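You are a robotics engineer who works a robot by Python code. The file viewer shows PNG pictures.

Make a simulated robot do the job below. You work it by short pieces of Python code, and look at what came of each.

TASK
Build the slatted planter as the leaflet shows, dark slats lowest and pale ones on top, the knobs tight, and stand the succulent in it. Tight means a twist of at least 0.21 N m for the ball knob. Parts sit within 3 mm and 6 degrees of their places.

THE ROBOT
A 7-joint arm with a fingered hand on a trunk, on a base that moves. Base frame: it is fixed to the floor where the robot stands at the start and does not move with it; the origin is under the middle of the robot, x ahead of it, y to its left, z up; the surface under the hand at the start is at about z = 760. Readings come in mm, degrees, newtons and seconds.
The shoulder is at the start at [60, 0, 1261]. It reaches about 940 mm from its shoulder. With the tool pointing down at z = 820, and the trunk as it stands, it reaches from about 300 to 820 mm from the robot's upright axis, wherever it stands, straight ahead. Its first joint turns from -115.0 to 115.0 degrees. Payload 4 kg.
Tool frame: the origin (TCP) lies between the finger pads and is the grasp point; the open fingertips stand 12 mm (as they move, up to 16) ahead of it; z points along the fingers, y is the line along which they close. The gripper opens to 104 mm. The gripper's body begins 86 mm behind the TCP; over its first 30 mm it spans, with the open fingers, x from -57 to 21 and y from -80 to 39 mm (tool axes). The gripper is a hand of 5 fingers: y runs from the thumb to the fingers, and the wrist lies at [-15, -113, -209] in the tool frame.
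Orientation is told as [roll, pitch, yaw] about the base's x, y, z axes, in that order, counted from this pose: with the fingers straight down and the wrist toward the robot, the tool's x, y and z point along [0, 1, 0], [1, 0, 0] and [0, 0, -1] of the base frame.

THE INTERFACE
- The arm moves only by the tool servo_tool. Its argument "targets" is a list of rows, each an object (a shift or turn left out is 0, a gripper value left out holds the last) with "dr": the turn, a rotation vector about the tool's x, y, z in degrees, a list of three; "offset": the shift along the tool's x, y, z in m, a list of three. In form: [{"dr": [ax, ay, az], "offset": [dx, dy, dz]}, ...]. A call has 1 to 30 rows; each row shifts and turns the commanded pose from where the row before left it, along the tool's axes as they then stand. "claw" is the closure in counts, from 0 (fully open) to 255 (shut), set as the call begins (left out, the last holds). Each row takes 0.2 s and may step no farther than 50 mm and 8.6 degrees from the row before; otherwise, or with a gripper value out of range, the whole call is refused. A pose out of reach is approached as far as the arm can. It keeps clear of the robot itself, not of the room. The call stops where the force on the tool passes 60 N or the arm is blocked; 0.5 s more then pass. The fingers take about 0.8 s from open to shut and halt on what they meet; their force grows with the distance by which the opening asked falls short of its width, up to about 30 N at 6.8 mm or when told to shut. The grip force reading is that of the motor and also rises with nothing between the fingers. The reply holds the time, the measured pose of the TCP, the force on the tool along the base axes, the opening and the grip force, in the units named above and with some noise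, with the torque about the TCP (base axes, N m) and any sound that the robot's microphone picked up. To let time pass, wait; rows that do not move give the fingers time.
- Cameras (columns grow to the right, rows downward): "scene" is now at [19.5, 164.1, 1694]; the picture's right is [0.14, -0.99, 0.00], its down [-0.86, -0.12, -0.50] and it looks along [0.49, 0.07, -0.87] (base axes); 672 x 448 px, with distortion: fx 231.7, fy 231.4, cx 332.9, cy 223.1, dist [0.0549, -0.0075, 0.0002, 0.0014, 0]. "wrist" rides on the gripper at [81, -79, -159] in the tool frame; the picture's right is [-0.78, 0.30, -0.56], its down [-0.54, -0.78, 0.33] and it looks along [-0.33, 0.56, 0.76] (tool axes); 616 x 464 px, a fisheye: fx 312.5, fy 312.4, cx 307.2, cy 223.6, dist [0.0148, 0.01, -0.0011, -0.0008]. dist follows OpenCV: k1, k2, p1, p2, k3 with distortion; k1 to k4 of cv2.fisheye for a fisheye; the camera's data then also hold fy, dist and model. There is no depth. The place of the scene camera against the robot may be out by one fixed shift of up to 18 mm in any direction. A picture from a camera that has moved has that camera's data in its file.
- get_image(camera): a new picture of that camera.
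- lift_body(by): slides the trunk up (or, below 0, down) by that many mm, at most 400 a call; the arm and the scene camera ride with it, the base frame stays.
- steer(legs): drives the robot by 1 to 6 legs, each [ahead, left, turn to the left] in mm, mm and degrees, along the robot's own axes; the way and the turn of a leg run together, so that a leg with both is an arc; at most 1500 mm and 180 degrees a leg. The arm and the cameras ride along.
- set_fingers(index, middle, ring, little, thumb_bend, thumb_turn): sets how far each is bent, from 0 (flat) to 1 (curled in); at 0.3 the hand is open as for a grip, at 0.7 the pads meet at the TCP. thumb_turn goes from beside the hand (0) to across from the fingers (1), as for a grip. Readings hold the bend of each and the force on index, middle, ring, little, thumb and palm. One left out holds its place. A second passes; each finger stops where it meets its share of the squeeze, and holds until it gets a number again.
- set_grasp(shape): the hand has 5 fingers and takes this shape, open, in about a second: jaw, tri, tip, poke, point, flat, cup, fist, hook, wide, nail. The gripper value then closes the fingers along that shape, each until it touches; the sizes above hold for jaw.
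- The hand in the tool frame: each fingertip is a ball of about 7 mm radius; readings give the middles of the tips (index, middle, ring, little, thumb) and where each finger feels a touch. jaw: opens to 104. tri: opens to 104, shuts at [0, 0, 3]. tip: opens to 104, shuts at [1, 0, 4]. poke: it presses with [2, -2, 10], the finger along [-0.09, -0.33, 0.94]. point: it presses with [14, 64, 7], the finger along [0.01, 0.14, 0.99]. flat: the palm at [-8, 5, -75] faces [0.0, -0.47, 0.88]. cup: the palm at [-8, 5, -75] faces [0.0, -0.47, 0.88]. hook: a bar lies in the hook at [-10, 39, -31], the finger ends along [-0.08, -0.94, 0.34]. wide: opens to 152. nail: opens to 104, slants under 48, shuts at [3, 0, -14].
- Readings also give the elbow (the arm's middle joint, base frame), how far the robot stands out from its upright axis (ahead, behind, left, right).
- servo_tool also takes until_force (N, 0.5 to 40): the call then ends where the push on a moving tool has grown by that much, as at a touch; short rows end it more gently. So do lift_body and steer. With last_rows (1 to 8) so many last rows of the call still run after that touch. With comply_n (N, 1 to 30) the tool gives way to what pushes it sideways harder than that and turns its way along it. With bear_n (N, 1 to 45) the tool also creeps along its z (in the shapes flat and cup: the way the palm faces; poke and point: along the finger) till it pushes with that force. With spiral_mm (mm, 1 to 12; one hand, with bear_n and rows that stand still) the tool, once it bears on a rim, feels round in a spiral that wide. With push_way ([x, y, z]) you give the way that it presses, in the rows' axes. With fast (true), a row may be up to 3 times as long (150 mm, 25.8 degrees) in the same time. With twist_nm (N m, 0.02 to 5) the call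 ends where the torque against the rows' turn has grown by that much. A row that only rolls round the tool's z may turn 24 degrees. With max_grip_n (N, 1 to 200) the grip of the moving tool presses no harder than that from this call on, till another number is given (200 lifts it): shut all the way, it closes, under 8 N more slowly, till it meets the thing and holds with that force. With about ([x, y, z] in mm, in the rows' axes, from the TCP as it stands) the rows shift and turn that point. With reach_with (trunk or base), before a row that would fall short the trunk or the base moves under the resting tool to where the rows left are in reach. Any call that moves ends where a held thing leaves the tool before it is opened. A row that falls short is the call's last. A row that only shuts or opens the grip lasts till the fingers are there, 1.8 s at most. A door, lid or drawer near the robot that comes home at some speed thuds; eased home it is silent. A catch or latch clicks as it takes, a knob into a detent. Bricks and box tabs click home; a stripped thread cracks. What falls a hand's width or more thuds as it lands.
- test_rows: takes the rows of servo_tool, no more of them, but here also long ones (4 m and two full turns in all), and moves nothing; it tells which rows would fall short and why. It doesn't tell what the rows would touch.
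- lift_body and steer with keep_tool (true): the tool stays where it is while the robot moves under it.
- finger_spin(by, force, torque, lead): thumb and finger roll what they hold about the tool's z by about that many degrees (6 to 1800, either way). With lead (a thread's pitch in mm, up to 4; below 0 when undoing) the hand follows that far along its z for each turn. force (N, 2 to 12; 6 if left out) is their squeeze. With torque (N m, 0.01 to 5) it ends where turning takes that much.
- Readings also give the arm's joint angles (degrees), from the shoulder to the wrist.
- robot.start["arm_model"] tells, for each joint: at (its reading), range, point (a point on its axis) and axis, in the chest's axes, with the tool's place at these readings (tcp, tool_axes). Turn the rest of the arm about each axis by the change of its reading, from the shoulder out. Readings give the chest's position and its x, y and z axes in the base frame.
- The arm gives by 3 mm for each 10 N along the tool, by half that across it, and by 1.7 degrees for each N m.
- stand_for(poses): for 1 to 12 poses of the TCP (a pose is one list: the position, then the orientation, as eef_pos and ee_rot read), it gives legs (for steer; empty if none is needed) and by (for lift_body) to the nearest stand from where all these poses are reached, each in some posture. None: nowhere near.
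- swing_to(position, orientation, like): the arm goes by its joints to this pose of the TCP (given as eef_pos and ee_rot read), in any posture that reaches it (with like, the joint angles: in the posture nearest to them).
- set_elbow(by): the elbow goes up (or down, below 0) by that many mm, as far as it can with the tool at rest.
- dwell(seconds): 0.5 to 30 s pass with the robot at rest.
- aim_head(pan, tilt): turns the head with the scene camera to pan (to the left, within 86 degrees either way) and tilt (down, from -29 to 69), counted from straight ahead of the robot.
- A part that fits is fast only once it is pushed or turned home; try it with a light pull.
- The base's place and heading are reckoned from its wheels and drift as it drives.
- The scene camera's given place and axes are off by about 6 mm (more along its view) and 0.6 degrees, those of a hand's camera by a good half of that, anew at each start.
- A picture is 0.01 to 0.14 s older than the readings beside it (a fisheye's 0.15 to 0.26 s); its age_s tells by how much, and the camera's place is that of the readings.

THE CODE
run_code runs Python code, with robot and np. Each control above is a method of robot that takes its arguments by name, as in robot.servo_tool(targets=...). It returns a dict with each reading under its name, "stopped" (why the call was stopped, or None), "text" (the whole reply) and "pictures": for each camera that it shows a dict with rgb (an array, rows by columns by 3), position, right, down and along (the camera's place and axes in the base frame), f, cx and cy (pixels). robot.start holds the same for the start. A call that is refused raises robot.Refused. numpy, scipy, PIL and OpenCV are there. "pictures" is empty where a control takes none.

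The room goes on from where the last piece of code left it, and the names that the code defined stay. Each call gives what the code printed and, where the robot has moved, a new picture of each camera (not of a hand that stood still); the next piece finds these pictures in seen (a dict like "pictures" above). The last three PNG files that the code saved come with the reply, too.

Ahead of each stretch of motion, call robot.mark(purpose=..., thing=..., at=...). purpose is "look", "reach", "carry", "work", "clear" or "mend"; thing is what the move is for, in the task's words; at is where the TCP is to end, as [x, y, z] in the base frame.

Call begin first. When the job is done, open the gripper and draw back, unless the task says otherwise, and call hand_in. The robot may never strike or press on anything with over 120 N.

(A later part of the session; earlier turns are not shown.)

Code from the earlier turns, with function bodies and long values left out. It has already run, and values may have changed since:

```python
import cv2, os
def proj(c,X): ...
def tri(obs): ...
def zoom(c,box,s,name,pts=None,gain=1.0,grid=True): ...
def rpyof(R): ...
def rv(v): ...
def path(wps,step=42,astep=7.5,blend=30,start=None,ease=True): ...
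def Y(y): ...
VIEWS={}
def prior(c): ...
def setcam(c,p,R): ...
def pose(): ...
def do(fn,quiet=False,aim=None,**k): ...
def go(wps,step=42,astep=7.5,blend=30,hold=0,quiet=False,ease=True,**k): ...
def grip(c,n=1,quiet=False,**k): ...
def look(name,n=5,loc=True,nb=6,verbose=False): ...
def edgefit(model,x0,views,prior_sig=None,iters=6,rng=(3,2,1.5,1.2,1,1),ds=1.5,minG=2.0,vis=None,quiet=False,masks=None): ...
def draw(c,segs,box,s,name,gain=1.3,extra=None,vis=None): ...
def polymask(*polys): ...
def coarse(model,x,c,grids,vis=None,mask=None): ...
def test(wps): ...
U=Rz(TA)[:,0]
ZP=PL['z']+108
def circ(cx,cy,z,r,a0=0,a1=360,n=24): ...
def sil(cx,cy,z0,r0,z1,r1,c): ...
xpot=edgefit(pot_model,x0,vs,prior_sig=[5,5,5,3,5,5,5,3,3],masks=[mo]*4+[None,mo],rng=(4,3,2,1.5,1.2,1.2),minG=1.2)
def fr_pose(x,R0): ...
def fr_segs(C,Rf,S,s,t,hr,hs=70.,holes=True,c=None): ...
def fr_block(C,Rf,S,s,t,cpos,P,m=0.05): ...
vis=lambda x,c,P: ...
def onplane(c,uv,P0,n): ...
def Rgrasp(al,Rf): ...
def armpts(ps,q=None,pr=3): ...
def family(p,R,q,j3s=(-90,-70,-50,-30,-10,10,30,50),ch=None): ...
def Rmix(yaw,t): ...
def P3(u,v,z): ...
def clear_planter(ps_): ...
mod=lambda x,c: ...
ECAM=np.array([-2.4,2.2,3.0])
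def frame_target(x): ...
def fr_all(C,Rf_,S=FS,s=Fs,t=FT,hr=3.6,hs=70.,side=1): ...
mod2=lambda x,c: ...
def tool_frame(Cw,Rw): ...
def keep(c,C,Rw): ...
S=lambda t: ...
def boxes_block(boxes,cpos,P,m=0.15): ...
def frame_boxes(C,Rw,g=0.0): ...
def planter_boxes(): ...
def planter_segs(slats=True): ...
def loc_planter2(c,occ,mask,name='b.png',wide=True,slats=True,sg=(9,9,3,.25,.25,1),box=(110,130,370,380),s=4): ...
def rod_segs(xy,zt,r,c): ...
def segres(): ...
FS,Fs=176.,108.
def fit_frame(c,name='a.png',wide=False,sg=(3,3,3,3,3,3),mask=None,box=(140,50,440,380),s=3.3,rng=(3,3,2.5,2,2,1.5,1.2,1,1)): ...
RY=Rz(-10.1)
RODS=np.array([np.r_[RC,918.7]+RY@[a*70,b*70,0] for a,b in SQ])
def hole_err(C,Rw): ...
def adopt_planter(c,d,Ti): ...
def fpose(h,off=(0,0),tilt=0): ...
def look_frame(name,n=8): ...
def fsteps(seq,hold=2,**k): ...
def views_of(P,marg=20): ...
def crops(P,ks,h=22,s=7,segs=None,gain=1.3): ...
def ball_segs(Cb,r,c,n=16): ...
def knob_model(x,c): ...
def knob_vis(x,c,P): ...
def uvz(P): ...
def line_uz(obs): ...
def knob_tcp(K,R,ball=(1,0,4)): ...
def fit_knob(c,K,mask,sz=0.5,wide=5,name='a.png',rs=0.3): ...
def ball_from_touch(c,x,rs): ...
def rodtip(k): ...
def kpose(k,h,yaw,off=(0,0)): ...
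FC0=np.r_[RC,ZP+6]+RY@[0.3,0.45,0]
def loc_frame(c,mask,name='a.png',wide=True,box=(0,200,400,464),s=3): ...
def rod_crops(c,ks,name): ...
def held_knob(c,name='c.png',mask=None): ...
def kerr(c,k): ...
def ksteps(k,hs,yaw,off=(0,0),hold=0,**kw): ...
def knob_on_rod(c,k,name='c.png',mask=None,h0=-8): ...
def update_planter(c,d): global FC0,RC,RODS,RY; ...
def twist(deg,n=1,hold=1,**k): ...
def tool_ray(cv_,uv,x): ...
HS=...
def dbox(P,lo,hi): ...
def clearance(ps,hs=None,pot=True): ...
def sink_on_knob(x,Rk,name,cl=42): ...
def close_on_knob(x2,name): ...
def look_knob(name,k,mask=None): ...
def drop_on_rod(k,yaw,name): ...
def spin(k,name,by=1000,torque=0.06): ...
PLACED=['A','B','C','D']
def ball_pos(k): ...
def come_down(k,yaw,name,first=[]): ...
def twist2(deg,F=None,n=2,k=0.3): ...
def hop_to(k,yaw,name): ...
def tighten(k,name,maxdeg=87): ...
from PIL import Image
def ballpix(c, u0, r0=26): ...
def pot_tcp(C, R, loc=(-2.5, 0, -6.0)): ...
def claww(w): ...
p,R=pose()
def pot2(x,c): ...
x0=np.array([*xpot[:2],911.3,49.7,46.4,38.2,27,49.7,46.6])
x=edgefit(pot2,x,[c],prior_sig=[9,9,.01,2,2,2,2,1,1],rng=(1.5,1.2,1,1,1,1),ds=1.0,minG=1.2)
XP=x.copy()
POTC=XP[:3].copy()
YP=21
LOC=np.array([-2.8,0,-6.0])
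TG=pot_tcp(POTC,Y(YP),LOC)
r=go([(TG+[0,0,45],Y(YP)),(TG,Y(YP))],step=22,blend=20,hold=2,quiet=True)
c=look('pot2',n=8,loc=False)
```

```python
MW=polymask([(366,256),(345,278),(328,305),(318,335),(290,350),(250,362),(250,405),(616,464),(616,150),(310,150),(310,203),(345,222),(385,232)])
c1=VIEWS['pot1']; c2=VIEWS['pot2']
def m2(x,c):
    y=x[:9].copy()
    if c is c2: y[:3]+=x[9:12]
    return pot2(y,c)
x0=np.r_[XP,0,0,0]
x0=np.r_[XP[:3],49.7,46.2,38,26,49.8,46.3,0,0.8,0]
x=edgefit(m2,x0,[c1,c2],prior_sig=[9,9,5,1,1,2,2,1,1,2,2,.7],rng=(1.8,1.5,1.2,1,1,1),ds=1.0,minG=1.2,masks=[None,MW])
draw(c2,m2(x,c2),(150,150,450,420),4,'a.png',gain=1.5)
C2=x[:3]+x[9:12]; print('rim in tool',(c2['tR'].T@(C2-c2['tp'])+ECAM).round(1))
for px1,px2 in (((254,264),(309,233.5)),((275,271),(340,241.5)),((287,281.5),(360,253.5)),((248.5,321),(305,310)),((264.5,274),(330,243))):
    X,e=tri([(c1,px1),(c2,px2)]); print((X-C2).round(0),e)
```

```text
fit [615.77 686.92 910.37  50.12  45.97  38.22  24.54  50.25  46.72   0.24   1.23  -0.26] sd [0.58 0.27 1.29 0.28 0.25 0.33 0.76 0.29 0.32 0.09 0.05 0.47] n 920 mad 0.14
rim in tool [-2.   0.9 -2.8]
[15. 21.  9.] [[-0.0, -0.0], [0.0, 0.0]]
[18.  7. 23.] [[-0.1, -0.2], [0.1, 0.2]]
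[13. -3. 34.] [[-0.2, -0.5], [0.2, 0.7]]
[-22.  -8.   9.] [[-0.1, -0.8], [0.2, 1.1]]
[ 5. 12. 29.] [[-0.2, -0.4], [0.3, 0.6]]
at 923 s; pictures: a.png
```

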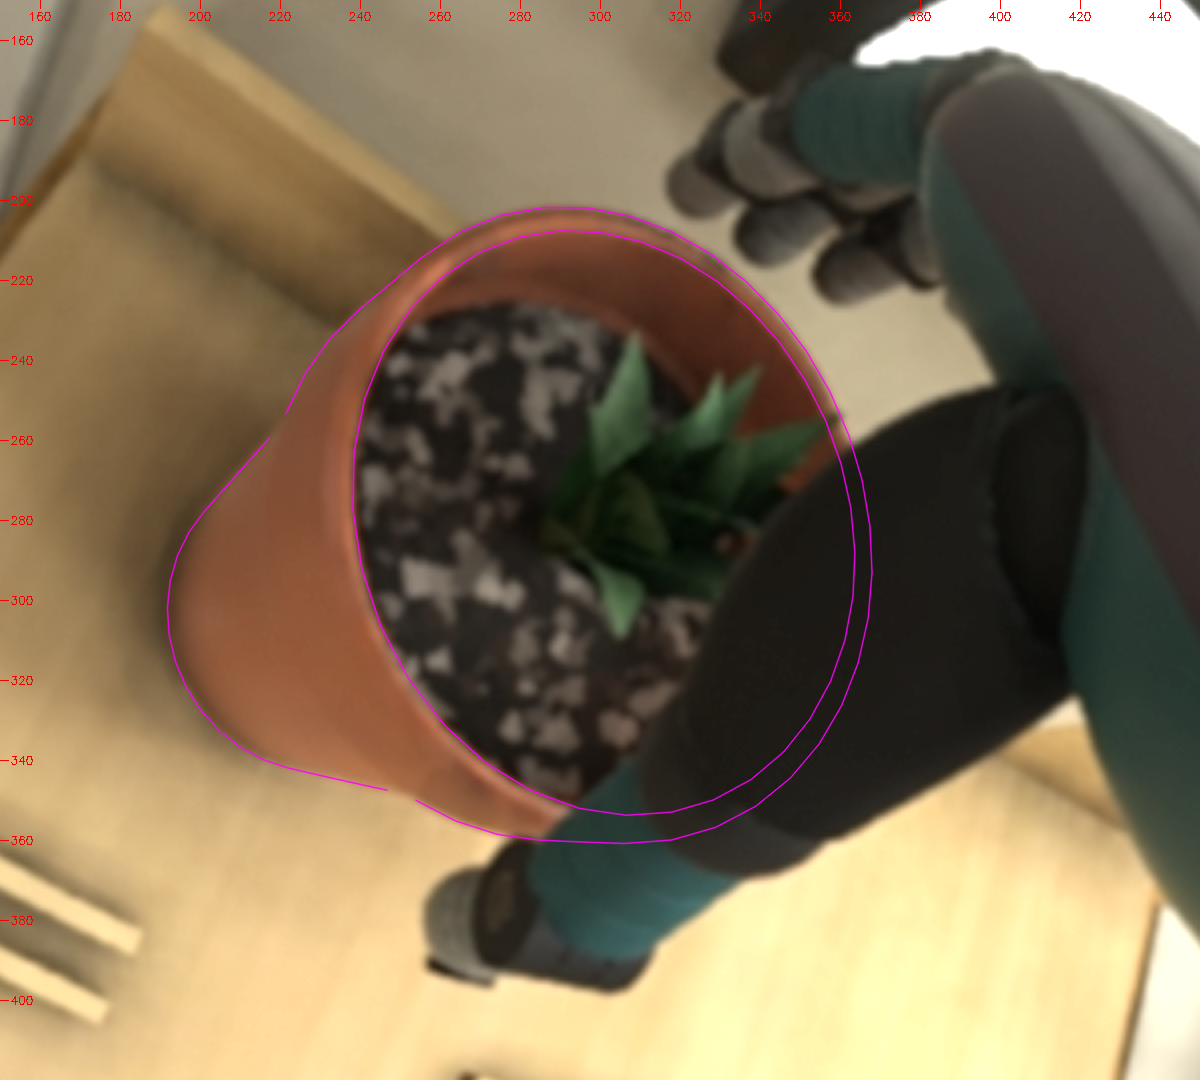

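```python
XP2=x[:9].copy()
p,R=pose()
go([(p+R@np.array([0.4,0.9,2.8]),R)],quiet=True,claw=claww(110),hold=1)
r0=do(robot.dwell,True,seconds=0.5) if False else None
r=grip(claww(88),n=4,max_grip_n=18); print(r['fingertips'])
c=look('pot3',n=5,loc=False)
```

```text
stopped: None | time_s 925.2 | eef_pos [618.2, 688.1, 899.8] | ee_rot [0.0, 0.1, 21.0] | wrist_force [-1.3, -0.2, 1.3] | ft_torque [0.01, 0.0, -0.02] | width 99.5 | grasp_force 17.6 | finger forces [11.7, 3.8, 0.1, 0.1, 17.2, 0.0] | joint angles [-23.8, 88.0, -11.8, 30.0, -6.2, 28.0, 29.6] | chest position [-47.2, 194.4, 1260.4]
   + ['mean force: [-1.39, -0.53, 1.23]', 'touch: [[6.1, 55.7, -7.1], [-10.1, 54.9, 3.0], -, -, [0.2, -43.3, -4.4]]', "joints allow a turn about the tool's z of: [20.0, -40.0]"]
[[5.8, 59.9, 1.6], [-10.9, 60.2, 3.0], [-26.7, 57.3, -0.4], [-43.4, 55.7, -18.4], [-0.1, -48.4, 3.0]]
at 925 s; pictures: scene, wrist
```

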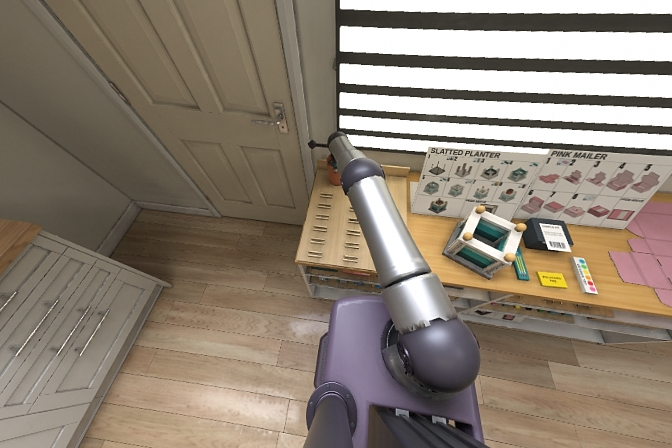

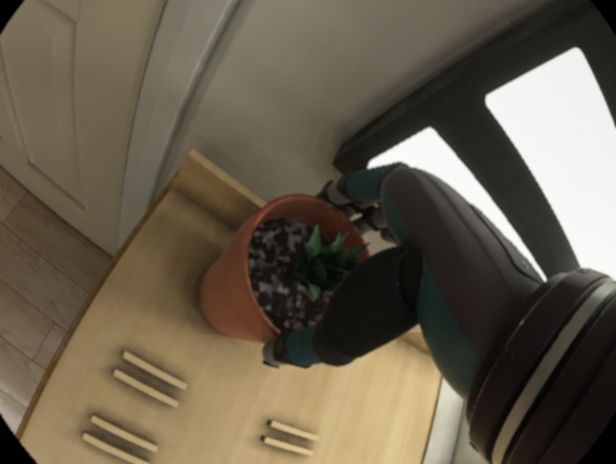

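```python
PRM=dict(rt=50.1,ri=46.0,rb=38.2,hc=24.6,rcl=50.2,rc=46.7,H=139.9)
def pot3(x,c):
    # x: rim centre (3), tilt about base x, y in degrees
    Rw=rv([x[3],x[4],0]); C=np.array(x[:3]); cl={'position':Rw.T@(c['position']-C)}
    q=PRM; sg=pot2([0,0,0,q['rt'],q['ri'],q['rb'],q['hc'],q['rcl'],q['rc']],cl)
    return [(C+Rw@np.array(a),C+Rw@np.array(b)) for a,b in sg]
MH=polymask([(372,252),(345,278),(328,305),(315,326),(275,331),(258,343),(258,375),(616,464),(616,150),(315,150),(315,196),(345,210),(385,232)],[(345,225),(372,225),(372,252),(345,260)])
def fit_pot(c,x0,name='a.png',grid=True,sig=(9,9,3,3,3),box=(150,150,450,420),s=4):
    x=np.array(x0,float)
    if grid: x=coarse(pot3,x,c,[(0,np.arange(-7,7.1,1)),(1,np.arange(-7,7.1,1))],None,MH)
    x=edgefit(pot3,x,[c],prior_sig=list(sig),rng=(2,1.8,1.5,1.2,1,1),ds=1.0,minG=1.2,masks=[MH])
    if name: draw(c,pot3(x,c),box,s,name,gain=1.5)
    ax=rv([x[3],x[4],0])@[0,0,1.]
    print('rim in tool',(c['tR'].T@(x[:3]-c['tp'])+ECAM).round(1),'foot in tool',(c['tR'].T@(x[:3]-ax*PRM['H']-c['tp'])+ECAM).round(1),'foot',(x[:3]-ax*PRM['H']).round(1))
    return x
x=fit_pot(c,[*C2+[2,1,0],0,0])
x_=fit_pot(c2,[*C2,0,0],name=None,grid=False)
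```

```text
fit [622.53 689.46 910.35   0.03   0.32] sd [0.09 0.03 0.16 0.05 0.04] n 427 mad 0.15
rim in tool [-3.2  7.2 -6.7] foot in tool [ -2.8   6.7 133.2] foot [621.8 689.5 770.5]
fit [615.96 688.11 910.19   0.2   -0.  ] sd [0.08 0.03 0.12 0.06 0.04] n 431 mad 0.13
rim in tool [-2.   0.8 -2.9] foot in tool [ -1.6   1.  137. ] foot [616.  688.6 770.3]
at 925 s; pictures: a.png
```

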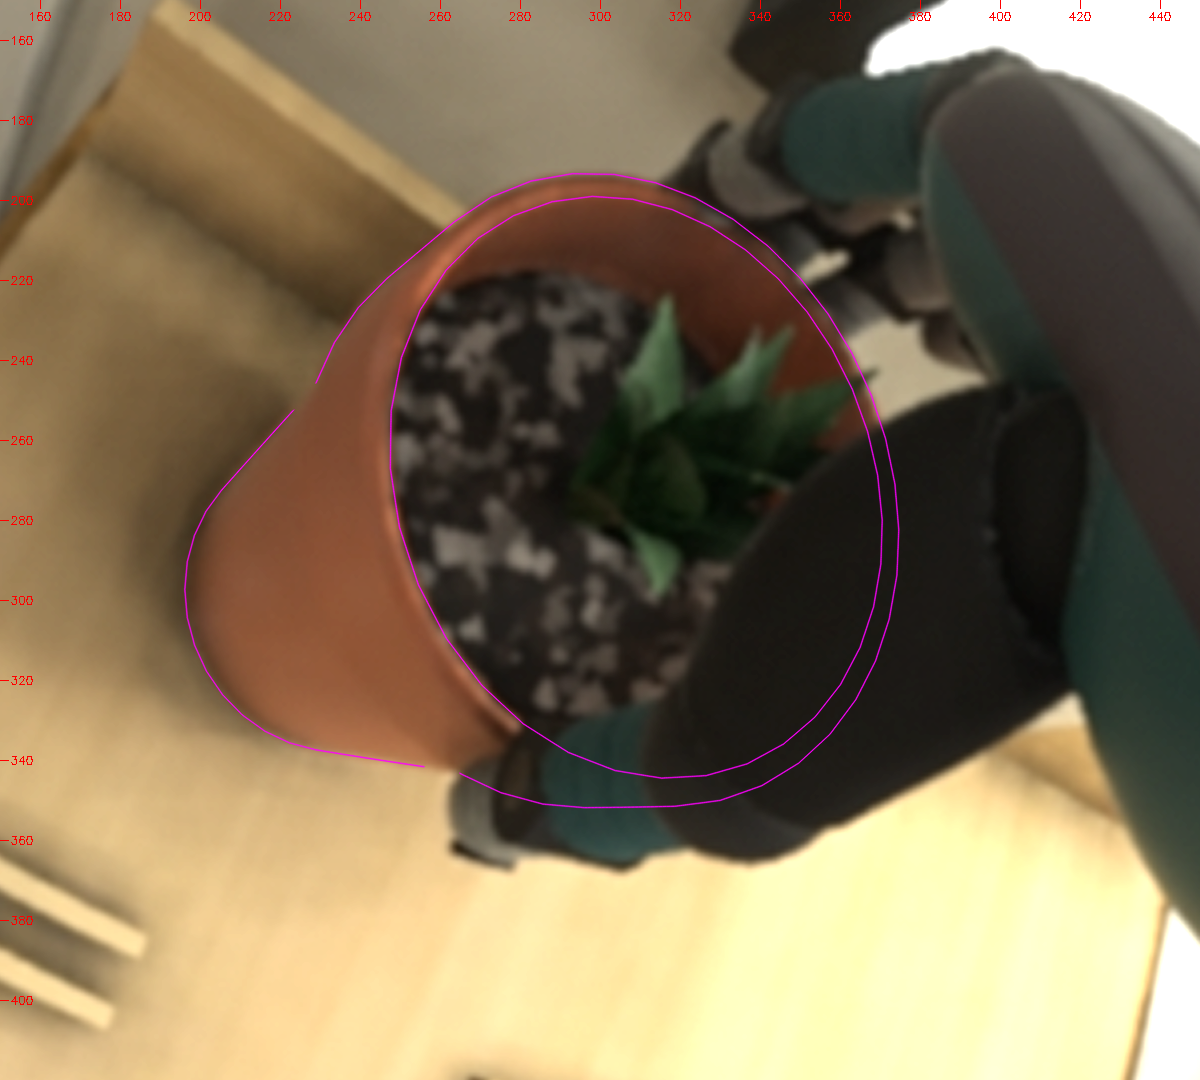

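```python
p,R=pose(); YPL=0
PLC=np.r_[FC0[:2],787.3+139.9]
robot.mark(purpose="carry",thing='succulent',at=pot_tcp(PLC,Y(YPL),(-3.2,7.2,-6.7)).round(1).tolist())
r=go([(p+[0,0,10],R),(p+[0,0,32]-U*10,R)],step=10,blend=8,hold=3,quiet=True); print(r['stopped'],r['mean force'],r['ft_torque'],r['finger forces'],r['fingertips'],r['touch'])
c=look('pot4',n=6,loc=False)
def pot_guess(c,loc,tilt=(0,0)): return [*(c['tp']+c['tR']@(np.array(loc)-ECAM)),*tilt]
x=fit_pot(c,pot_guess(c,(-3.2,7.2,-6.7)))
```

```text
None [-0.05, -0.05, -3.86] [0.0, 0.07, -0.03] [12.6, 3.7, 0.2, 0.0, 16.6, 0.0] [[6.8, 60.2, 1.3], [-10.9, 60.2, 3.0], [-26.7, 57.3, -0.4], [-43.4, 55.7, -18.4], [-0.1, -48.4, 3.0]] [[6.3, 55.0, -6.5], [-9.9, 54.7, 3.2], None, None, [-0.5, -43.4, -4.5]]
fit [613.77 685.41 940.39   0.49   0.56] sd [0.1  0.03 0.17 0.07 0.04] n 436 mad 0.13
rim in tool [-3.4  7.6 -6.4] foot in tool [ -1.8   7.1 133.5] foot [612.4 686.6 800.5]
at 927 s; pictures: scene, wrist, a.png
```

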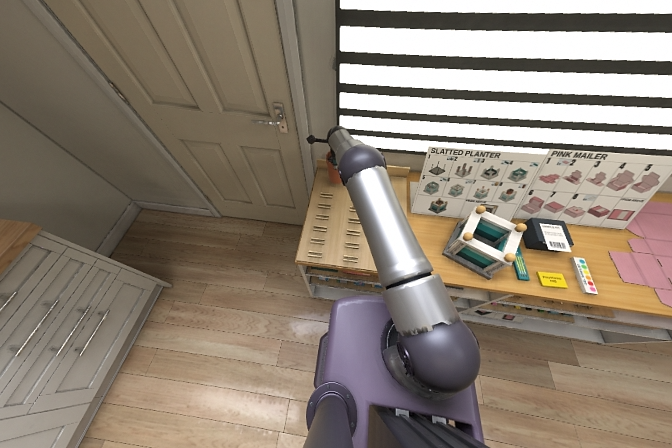

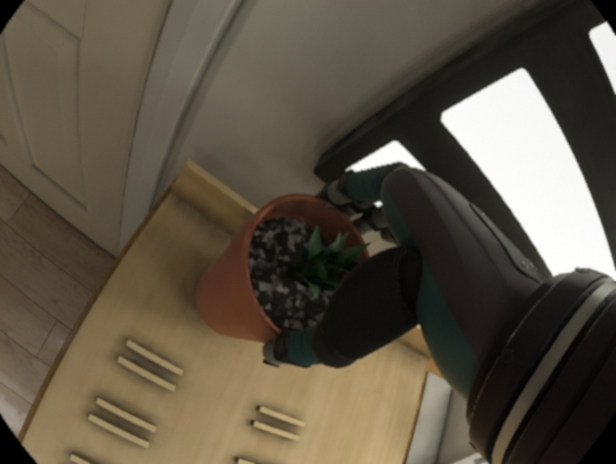

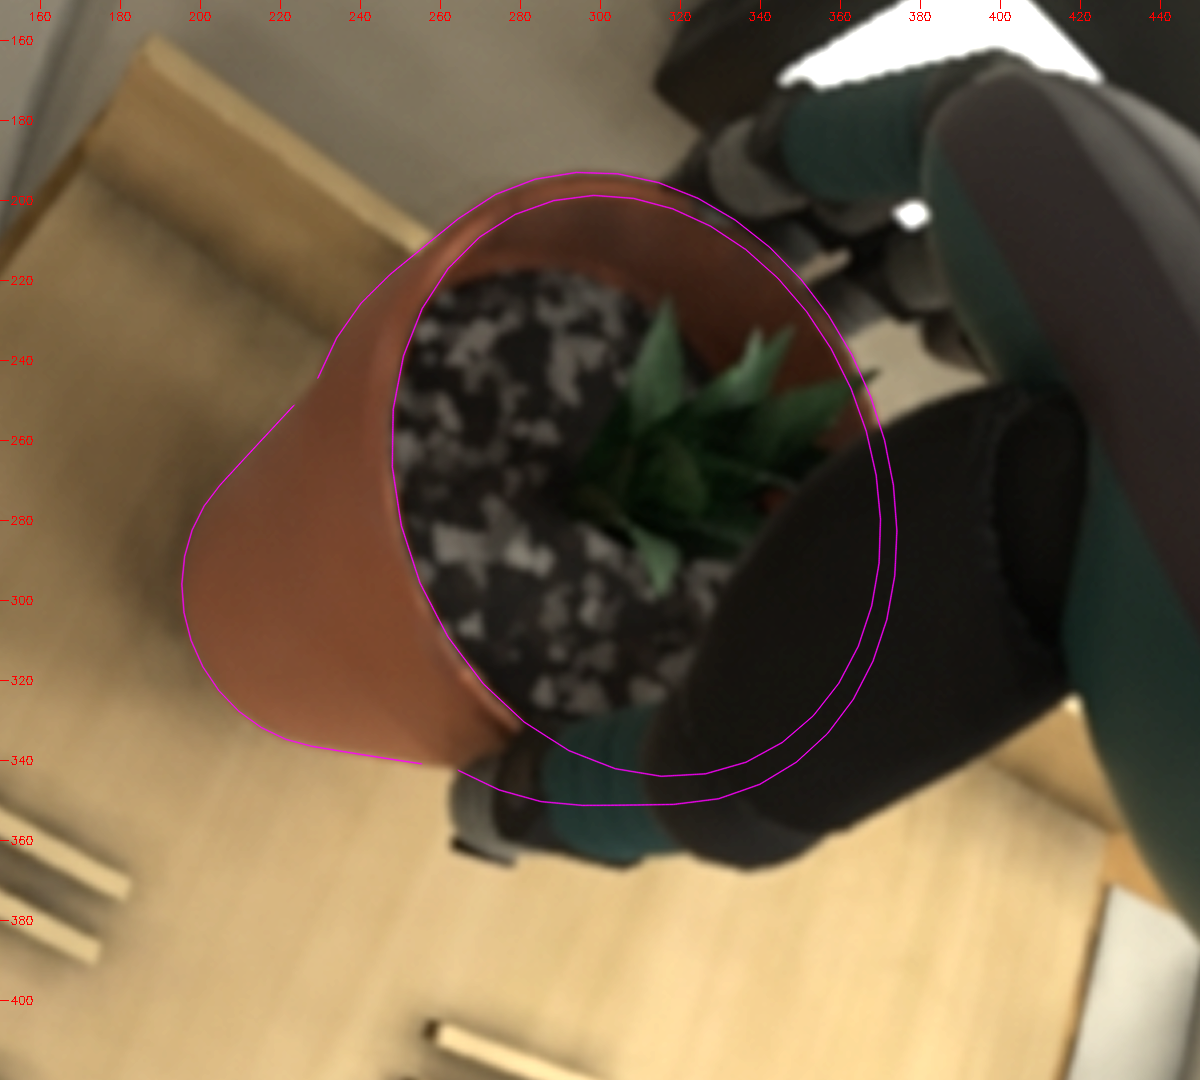

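```python
LOCP=np.array([-3.4,7.6,-6.4]); FOOT=np.array([-1.8,7.1,133.5])
HSW=HS.copy(); HSW[:5,1]+=[32,32,28,22,10]; HSW[14:17,1]-=[20,20,12]
HSW[5:11]=[[-11,60,3,8],[-11,68,-25,10],[-27,58,0,8],[-28,66,-28,10],[-43,56,-18,8],[-45,62,-42,10]]
ring=[]
for z,rr in ((-3,47),(18,47),(70,40),(130,35)):
    for a in np.radians(np.arange(0,360,20)): ring.append([LOCP[0]+rr*np.cos(a),LOCP[1]+rr*np.sin(a),z,3.5])
HSP=np.r_[HSW,ring,[[-2,7,130,3.5]]]
TF=pot_tcp(PLC,Y(YPL),LOCP); print(TF,uvz(TF))
p,R=pose()
wc=[(P3(735,385,1015),Y(18)),(P3(565,40,1104),Y(5)),(np.r_[TF[:2],1100],Y(YPL)),(np.r_[TF[:2],1056],Y(YPL))]
ps=path(wc,36,7.5,60); print(len(ps)); clearance(ps,HSP,pot=False); clearance(ps[:-3],HSP,pot=False); q=armpts(ps); test(wc+[(TF,Y(YPL))])
clearance([(TF,Y(YPL))],HSW,pot=False)
```

```text
[532.83  17.51 917.8 ] [ 510.  -155.1  917.8]
23
{'leaflet': (107, 10, 85), 'traywall': (45, 0, 84), 'wall': (61, 0, 6), 'tray': (41, 0, 84), 'planter': (18, 22, 79), 'knobs': (36, 18, 93)}
{'leaflet': (107, 10, 85), 'traywall': (45, 0, 84), 'wall': (61, 0, 6), 'tray': (41, 0, 84), 'planter': (63, 19, 79), 'knobs': (36, 18, 93)}
0 tcp uvz [788. 442. 943.] q [-25.  78. -12.  45.  -6.  24.  30.] err 0.0 0.0 elbow [ 387.  345. 1335.] j6 [ 675.  424. 1153.]
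3 tcp uvz [ 738.  383. 1006.] q [-25.  60. -13.  70.  -7.  16.  28.] err 0.0 0.0 elbow [ 354.  327. 1434.] j6 [ 624.  369. 1216.]
6 tcp uvz [ 690.  295. 1038.] q [-18.  49. -12.  87.  -8.   9.  25.] err 0.0 0.0 elbow [ 326.  282. 1492.] j6 [ 576.  288. 1248.]
9 tcp uvz [ 644.  201. 1062.] q [ -6.  39.  -8.  99. -10.   5.  19.] err 0.0 0.0 elbow [ 297.  222. 1532.] j6 [ 530.  201. 1272.]
12 tcp uvz [ 598.  107. 1087.] q [ 14.  32.   3. 107. -13.   5.  11.] err 0.0 0.0 elbow [ 256.  154. 1558.] j6 [ 484.  115. 1296.]
15 tcp uvz [ 557.   10. 1103.] q [ 41.  30.  19. 108. -14.   7.   1.] err 0.0 0.0 elbow [ 209.   85. 1564.] j6 [ 444.   24. 1312.]
18 tcp uvz [ 528.  -93. 1101.] q [ 63.  36.  31. 103. -14.  11. -12.] err 0.0 0.0 elbow [ 171.   17. 1545.] j6 [ 415.  -73. 1311.]
21 tcp uvz [ 510. -155. 1069.] q [ 69.  43.  31.  97. -11.  11. -23.] err 0.0 0.0 elbow [ 163.  -26. 1515.] j6 [ 398. -133. 1278.]
22 tcp uvz [ 510. -155. 1056.] q [ 68.  45.  30.  98. -10.  10. -24.] err 0.0 0.0 elbow [ 169.  -30. 1509.] j6 [ 398. -133. 1265.]
every row is in reach
fingertips at the last pose, as now bent (base frame): [[595.0, 25.0, 914.0], [595.0, 8.0, 912.0], [592.0, -9.0, 915.0], [591.0, -25.0, 933.0], [487.0, 18.0, 912.0]]
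{'leaflet': (155, 0, 0), 'traywall': (413, 0, 1), 'wall': (342, 0, 2), 'tray': (138, 0, 0), 'planter': (2, 0, 5), 'knobs': (20, 0, 9)}
at 927 s; pictures: scene, wrist
```

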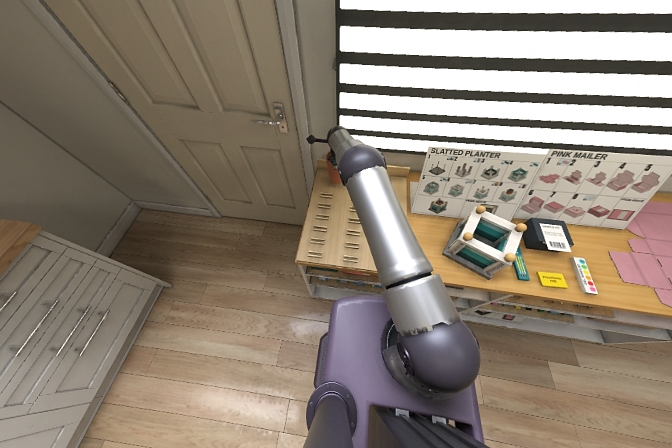

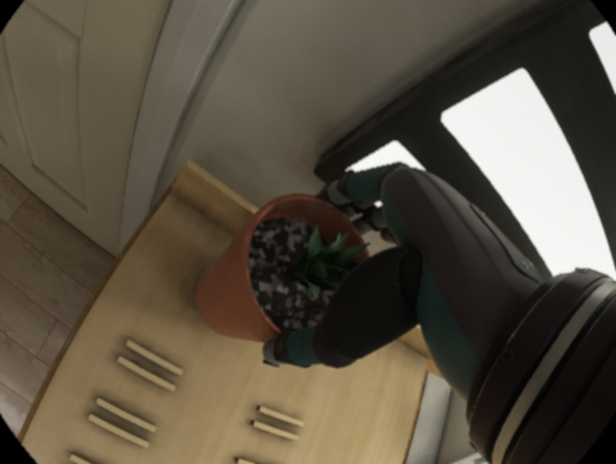

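```python
robot.mark(purpose="carry",thing='succulent',at=TF.round(1).tolist())
r=go(wc,step=36,blend=60,hold=3,quiet=True); print(r['stopped'],r['eef_pos'],r['ee_rot'],r.get('mean force'),r['finger forces'],r['fingertips'],r['touch'])
c=look('pot5',n=8,loc=False)
x=fit_pot(c,pot_guess(c,LOCP),name=None)
draw(c,pot3(x,c)+fr_segs(FC0,RY,FS,Fs,12.,3),(120,160,440,420),4,'a.png',gain=1.3,extra=RODS)
```

```text
None [533.3, 18.1, 1052.6] [0.0, 0.1, 0.0] [0.15, -0.2, -4.24] [12.3, 4.1, 0.1, 0.1, 16.2, 0.0] [[5.8, 60.0, 2.1], [-10.7, 59.3, 1.4], [-26.7, 57.3, -0.4], [-43.4, 55.7, -18.4], [-0.1, -48.4, 3.0]] [[5.9, 54.5, -5.7], [-10.1, 54.9, 2.3], None, None, [-1.2, -43.2, -4.3]]
fit [ 535.37   17.56 1064.75    0.56   -0.41] sd [0.15 0.05 0.21 0.03 0.06] n 340 mad 0.22
rim in tool [-2.6  4.9 -8.5] foot in tool [ -1.2   6.  131.4] foot [536.4  18.9 924.9]
at 933 s; pictures: scene, wrist, a.png
```

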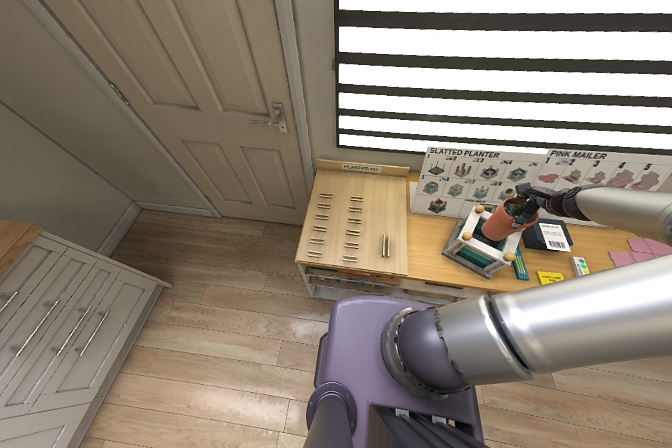

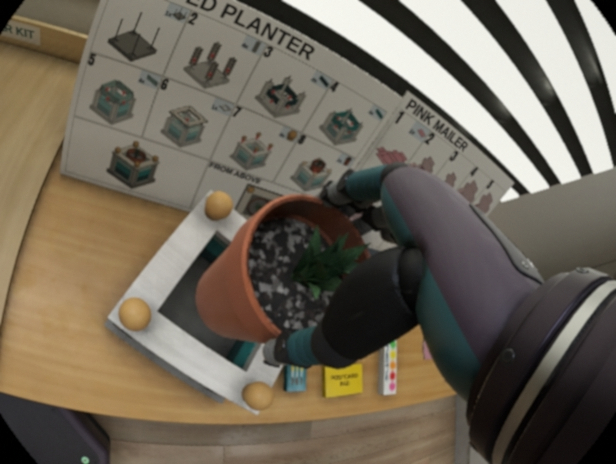

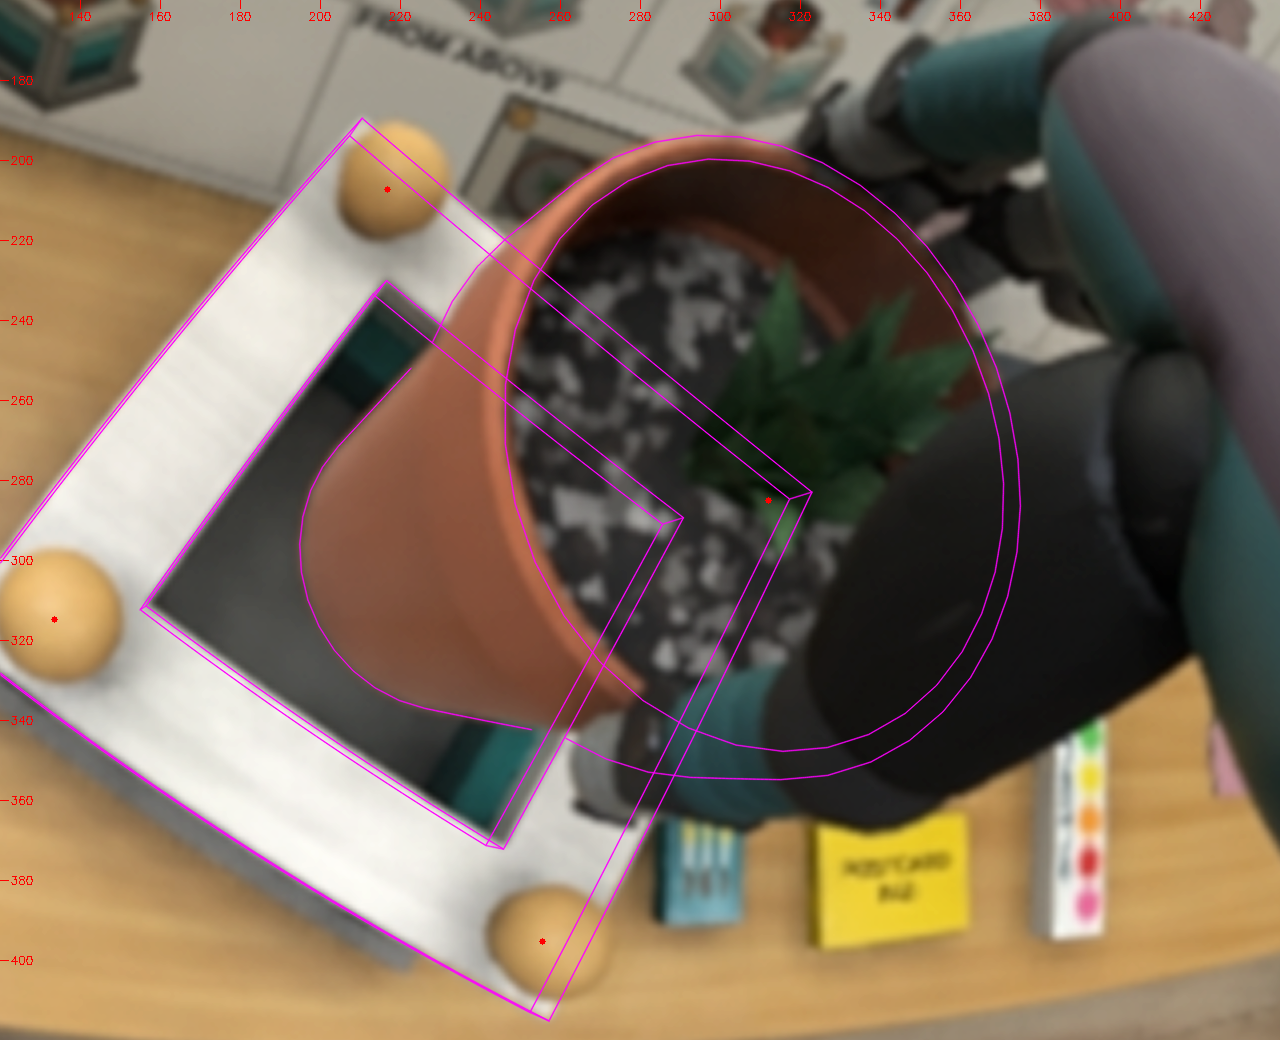

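```python
def potmask(c,x,grow=3):
    pts=np.array([q for s in pot3(x,c) for q in s]); u=proj(c,pts); h=cv2.convexHull(u.astype(np.int32))
    m=np.ones((464,616),np.uint8); cv2.fillPoly(m,[h],0); m=cv2.erode(m,np.ones((2*grow+1,2*grow+1),np.uint8)); return m&MH
def align(name,n=8,box=(80,130,440,440),s=3,new=True):
    c=look(name,n=n,loc=False) if new else VIEWS[name]
    x=np.array(pot_guess(c,(-3.2,6.6,-6.7),(0.4,0)))
    d=loc_frame(c,potmask(c,x),name=None)
    x=np.array(pot_guess(c,(-3.2,6.6,-6.7),(0.4,0)))
    x=fit_pot(c,x,name=None,grid=False,sig=(9,9,.02,3,3))
    draw(c,pot3(x,c)+fr_segs(FC0,RY,FS,Fs,12.,3),box,s,'a.png',gain=1.3,extra=RODS)
    ax=rv([x[3],x[4],0])@[0,0,1.]
    print('rim off',(x[:3]-PLC).round(1),'foot off',(x[:3]-ax*139.9-[*FC0[:2],787.3]).round(1),'tool',c['tp'].round(1),rpyof(c['tR']).round(2))
    return c,x,d
c,x,d=align('pot5',new=False)
```

```text
fit [ 0.77  0.01 -0.67 -0.07 -0.4   0.02  0.48] sd [0.05 0.04 0.24 0.2  0.15 0.04 0.06] n 498 mad 0.09
fit [ 537.93   16.39 1063.64    0.89    0.91] sd [0.04 0.03 0.02 0.04 0.04] n 395 mad 0.26
rim in tool [-3.5  7.1 -6.7] foot in tool [ -1.5   5.9 133.2] foot [535.7  18.6 923.8]
rim off [ -0.3  -0.1 136.4] foot off [ -2.5   2.1 136.5] tool [ 533.    17.5 1054. ] [ 0.08  0.45 -0.05]
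at 933 s; pictures: a.png
```

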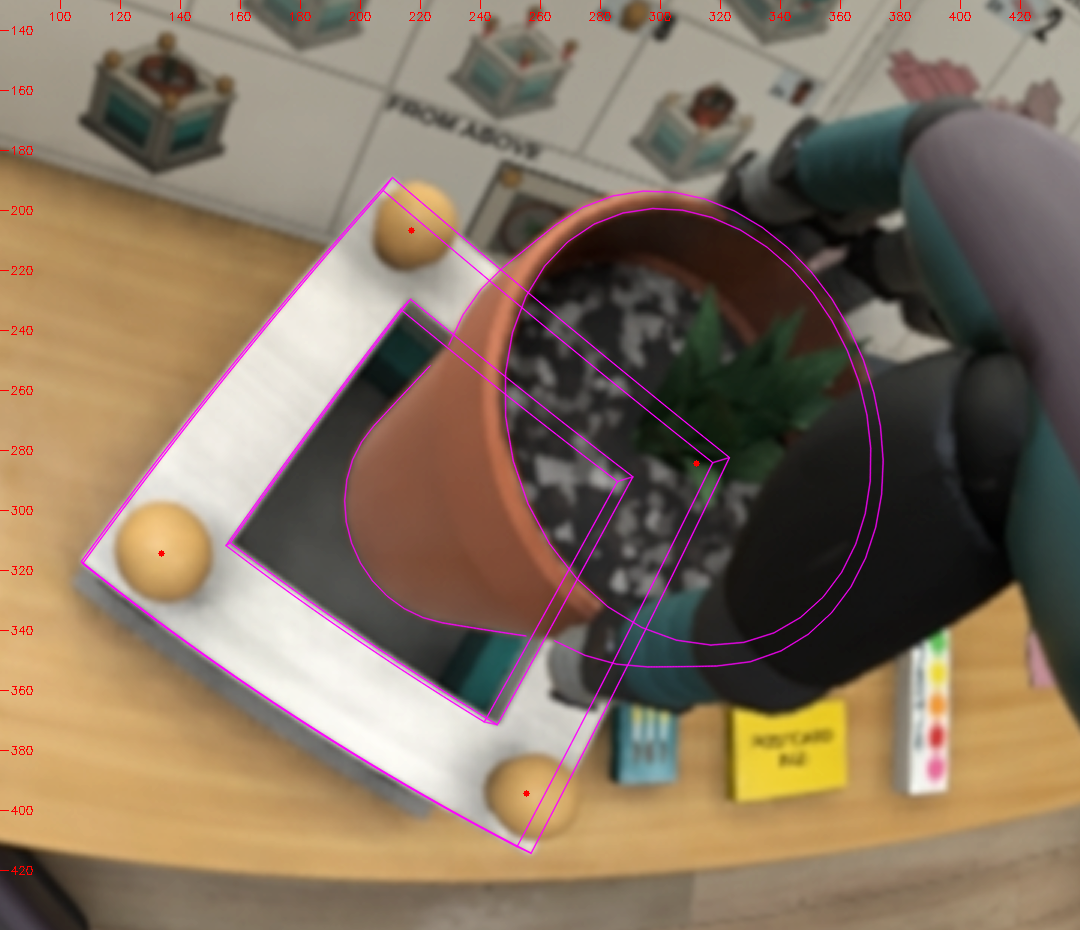

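```python
p,R=pose(); rim_t=R.T@(x[:3]-p)
Rn=rv([-0.7,-0.6,0])@R
tg=np.r_[FC0[:2],940.5]-Rn@rim_t; print(tg,rpyof(Rn))
r=go([(np.r_[tg[:2],tg[2]+95],Rn),(tg,Rn)],step=16,blend=10,hold=3,quiet=True); print(r['stopped'],r['eef_pos'],r['ee_rot'],r.get('mean force'),r['finger forces'],r['fingertips'],r['touch'])
c,x,d=align('pot6',box=(120,110,440,440))
```

```text
[533.39  17.55 930.77] [-0.62 -0.15 -0.05]
None [536.2, 17.9, 930.4] [-0.5, -0.6, 0.0] [0.07, -0.07, -3.95] [12.5, 3.7, 0.1, 0.1, 15.7, 0.0] [[6.4, 58.7, 2.3], [-11.2, 59.1, 2.0], [-26.7, 57.3, -0.4], [-43.4, 55.7, -18.4], [0.3, -48.8, 2.5]] [[5.3, 52.9, -6.3], [-9.6, 54.3, 3.2], None, None, [-0.1, -43.4, -3.1]]
fit [ 1.76 -0.96 -2.44 -0.1  -1.09 -0.01  0.58] sd [0.05 0.03 0.25 0.14 0.13 0.02 0.07] n 576 mad 0.19
fit [538.79  17.69 942.48   1.76   1.17] sd [0.04 0.03 0.02 0.05 0.08] n 332 mad 0.27
rim in tool [-3.5  6.5 -6.7] foot in tool [  1.9   4.9 133.1] foot [535.9  22.  802.7]
rim off [ 0.6  1.2 15.3] foot off [-2.3  5.5 15.4] tool [534.4  18.7 932.8] [-0.48  0.5   0.02]
at 936 s; pictures: scene, wrist, a.png
```

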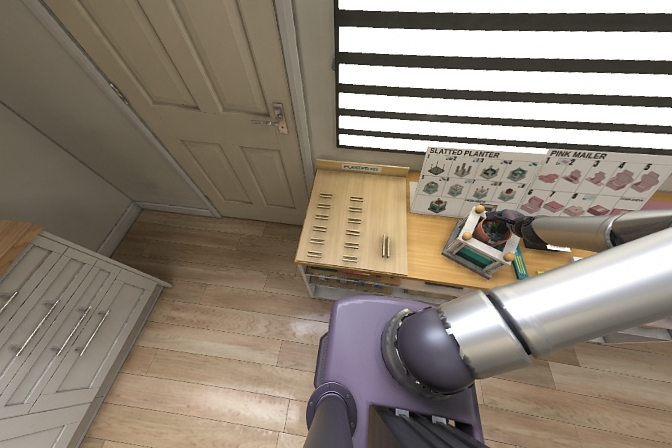

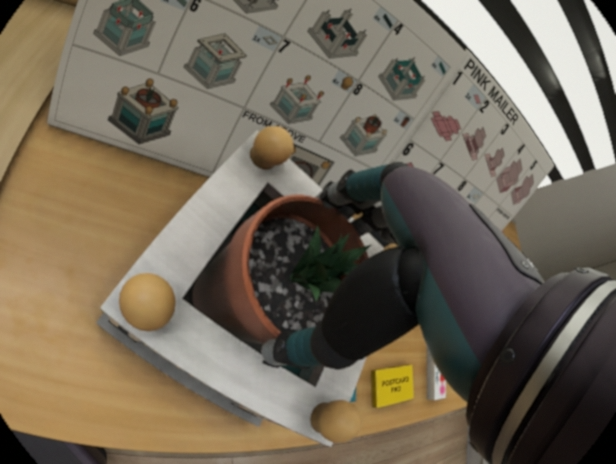

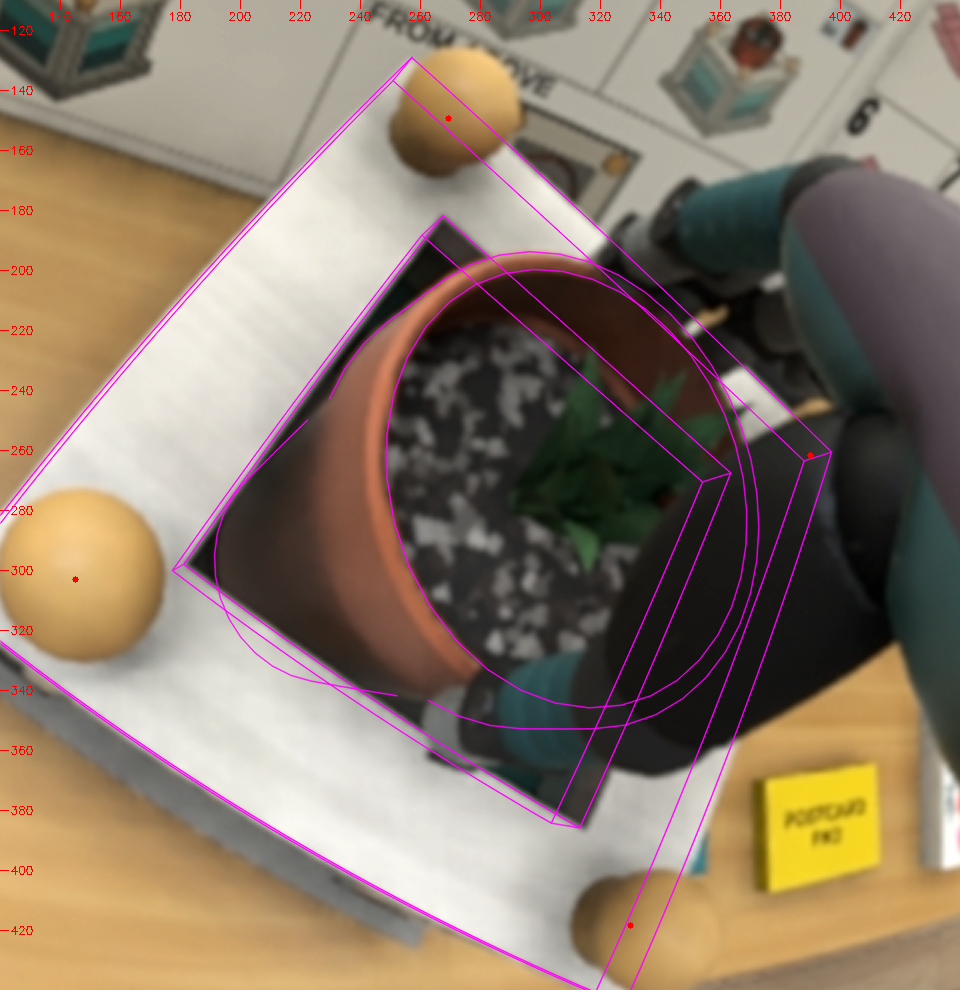

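```python
tiles=[zoom(VIEWS[n],(180,180,340,360),4,None,gain=g) for n,g in (('pot3',1.5),('pot5',1.3),('pot6',2.6))]
Image.fromarray(np.concatenate(tiles,1)).save('b.png')
def frame_fit(c,mask,sig):
    T=lambda d:(FC0+d[:3],rv(d[3:6])@RY)
    def m(d,c):
        C,Rw=T(d); return fr_segs(C,Rw,FS+d[6],Fs-d[6],12.,3)
    def v(d,c,P):
        C,Rw=T(d); ok=~fr_block(C,Rw,FS+d[6],Fs-d[6],12.,c['position'],P)
        dr=P-c['position']; dr/=np.linalg.norm(dr,axis=1,keepdims=True)
        for k in PLACED:
            for z_ in (ZP+12+6,ZP+12+18): ok&=np.linalg.norm(np.cross(np.r_[rodtip(k)[:2],z_]+d[:3]-c['position'],dr),axis=1)>18
        return ok
    d=edgefit(m,np.zeros(7),[c],prior_sig=sig,vis=v,masks=[mask],iters=7,rng=(2.5,2,1.5,1.2,1,1,1))
    return d,m,v
c=VIEWS['pot6']; setcam(c,*prior(c)); print(c['tp'],rpyof(c['tR']))
xg=np.array(pot_guess(c,(-3.4,6.8,-6.7),(0,0))); mk=potmask(c,xg)
for sig in ([9,9,3,.01,.01,2,.5],[9,9,3,.1,.1,2,.5],[9,9,3,3,3,2,.5]):
    d,m,v=frame_fit(c,mk,sig)
    Rm=rv(d[3:6]); print('   rim rel. frame centre',(Rm.T@(xg[:3]-FC0-d[:3])).round(1))
draw(c,m(d,c),(80,110,440,460),3,'a.png',gain=1.1,vis=lambda P:v(d,c,P)&(mk[np.clip(proj(c,P)[:,1].astype(int),0,463),np.clip(proj(c,P)[:,0].astype(int),0,615)]>0))
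```

```text
[535.58  17.83 930.3 ] [-0.57 -0.6   0.01]
fit [ 1.4  -0.92 -0.67 -0.   -0.    0.03  0.28] sd [0.04 0.03 0.13 0.01 0.01 0.02 0.06] n 563 mad 0.25
   rim rel. frame centre [ 0.4  1.3 39.4]
fit [ 1.54 -0.94 -1.3  -0.07 -0.36  0.01  0.38] sd [0.05 0.03 0.19 0.09 0.08 0.02 0.06] n 580 mad 0.22
   rim rel. frame centre [ 0.6  1.3 40. ]
fit [ 1.93 -0.98 -3.44 -0.03 -1.77 -0.    0.77] sd [0.06 0.03 0.29 0.17 0.15 0.02 0.08] n 593 mad 0.17
   rim rel. frame centre [ 1.2  1.4 42.2]
at 936 s; pictures: b.png, a.png
```

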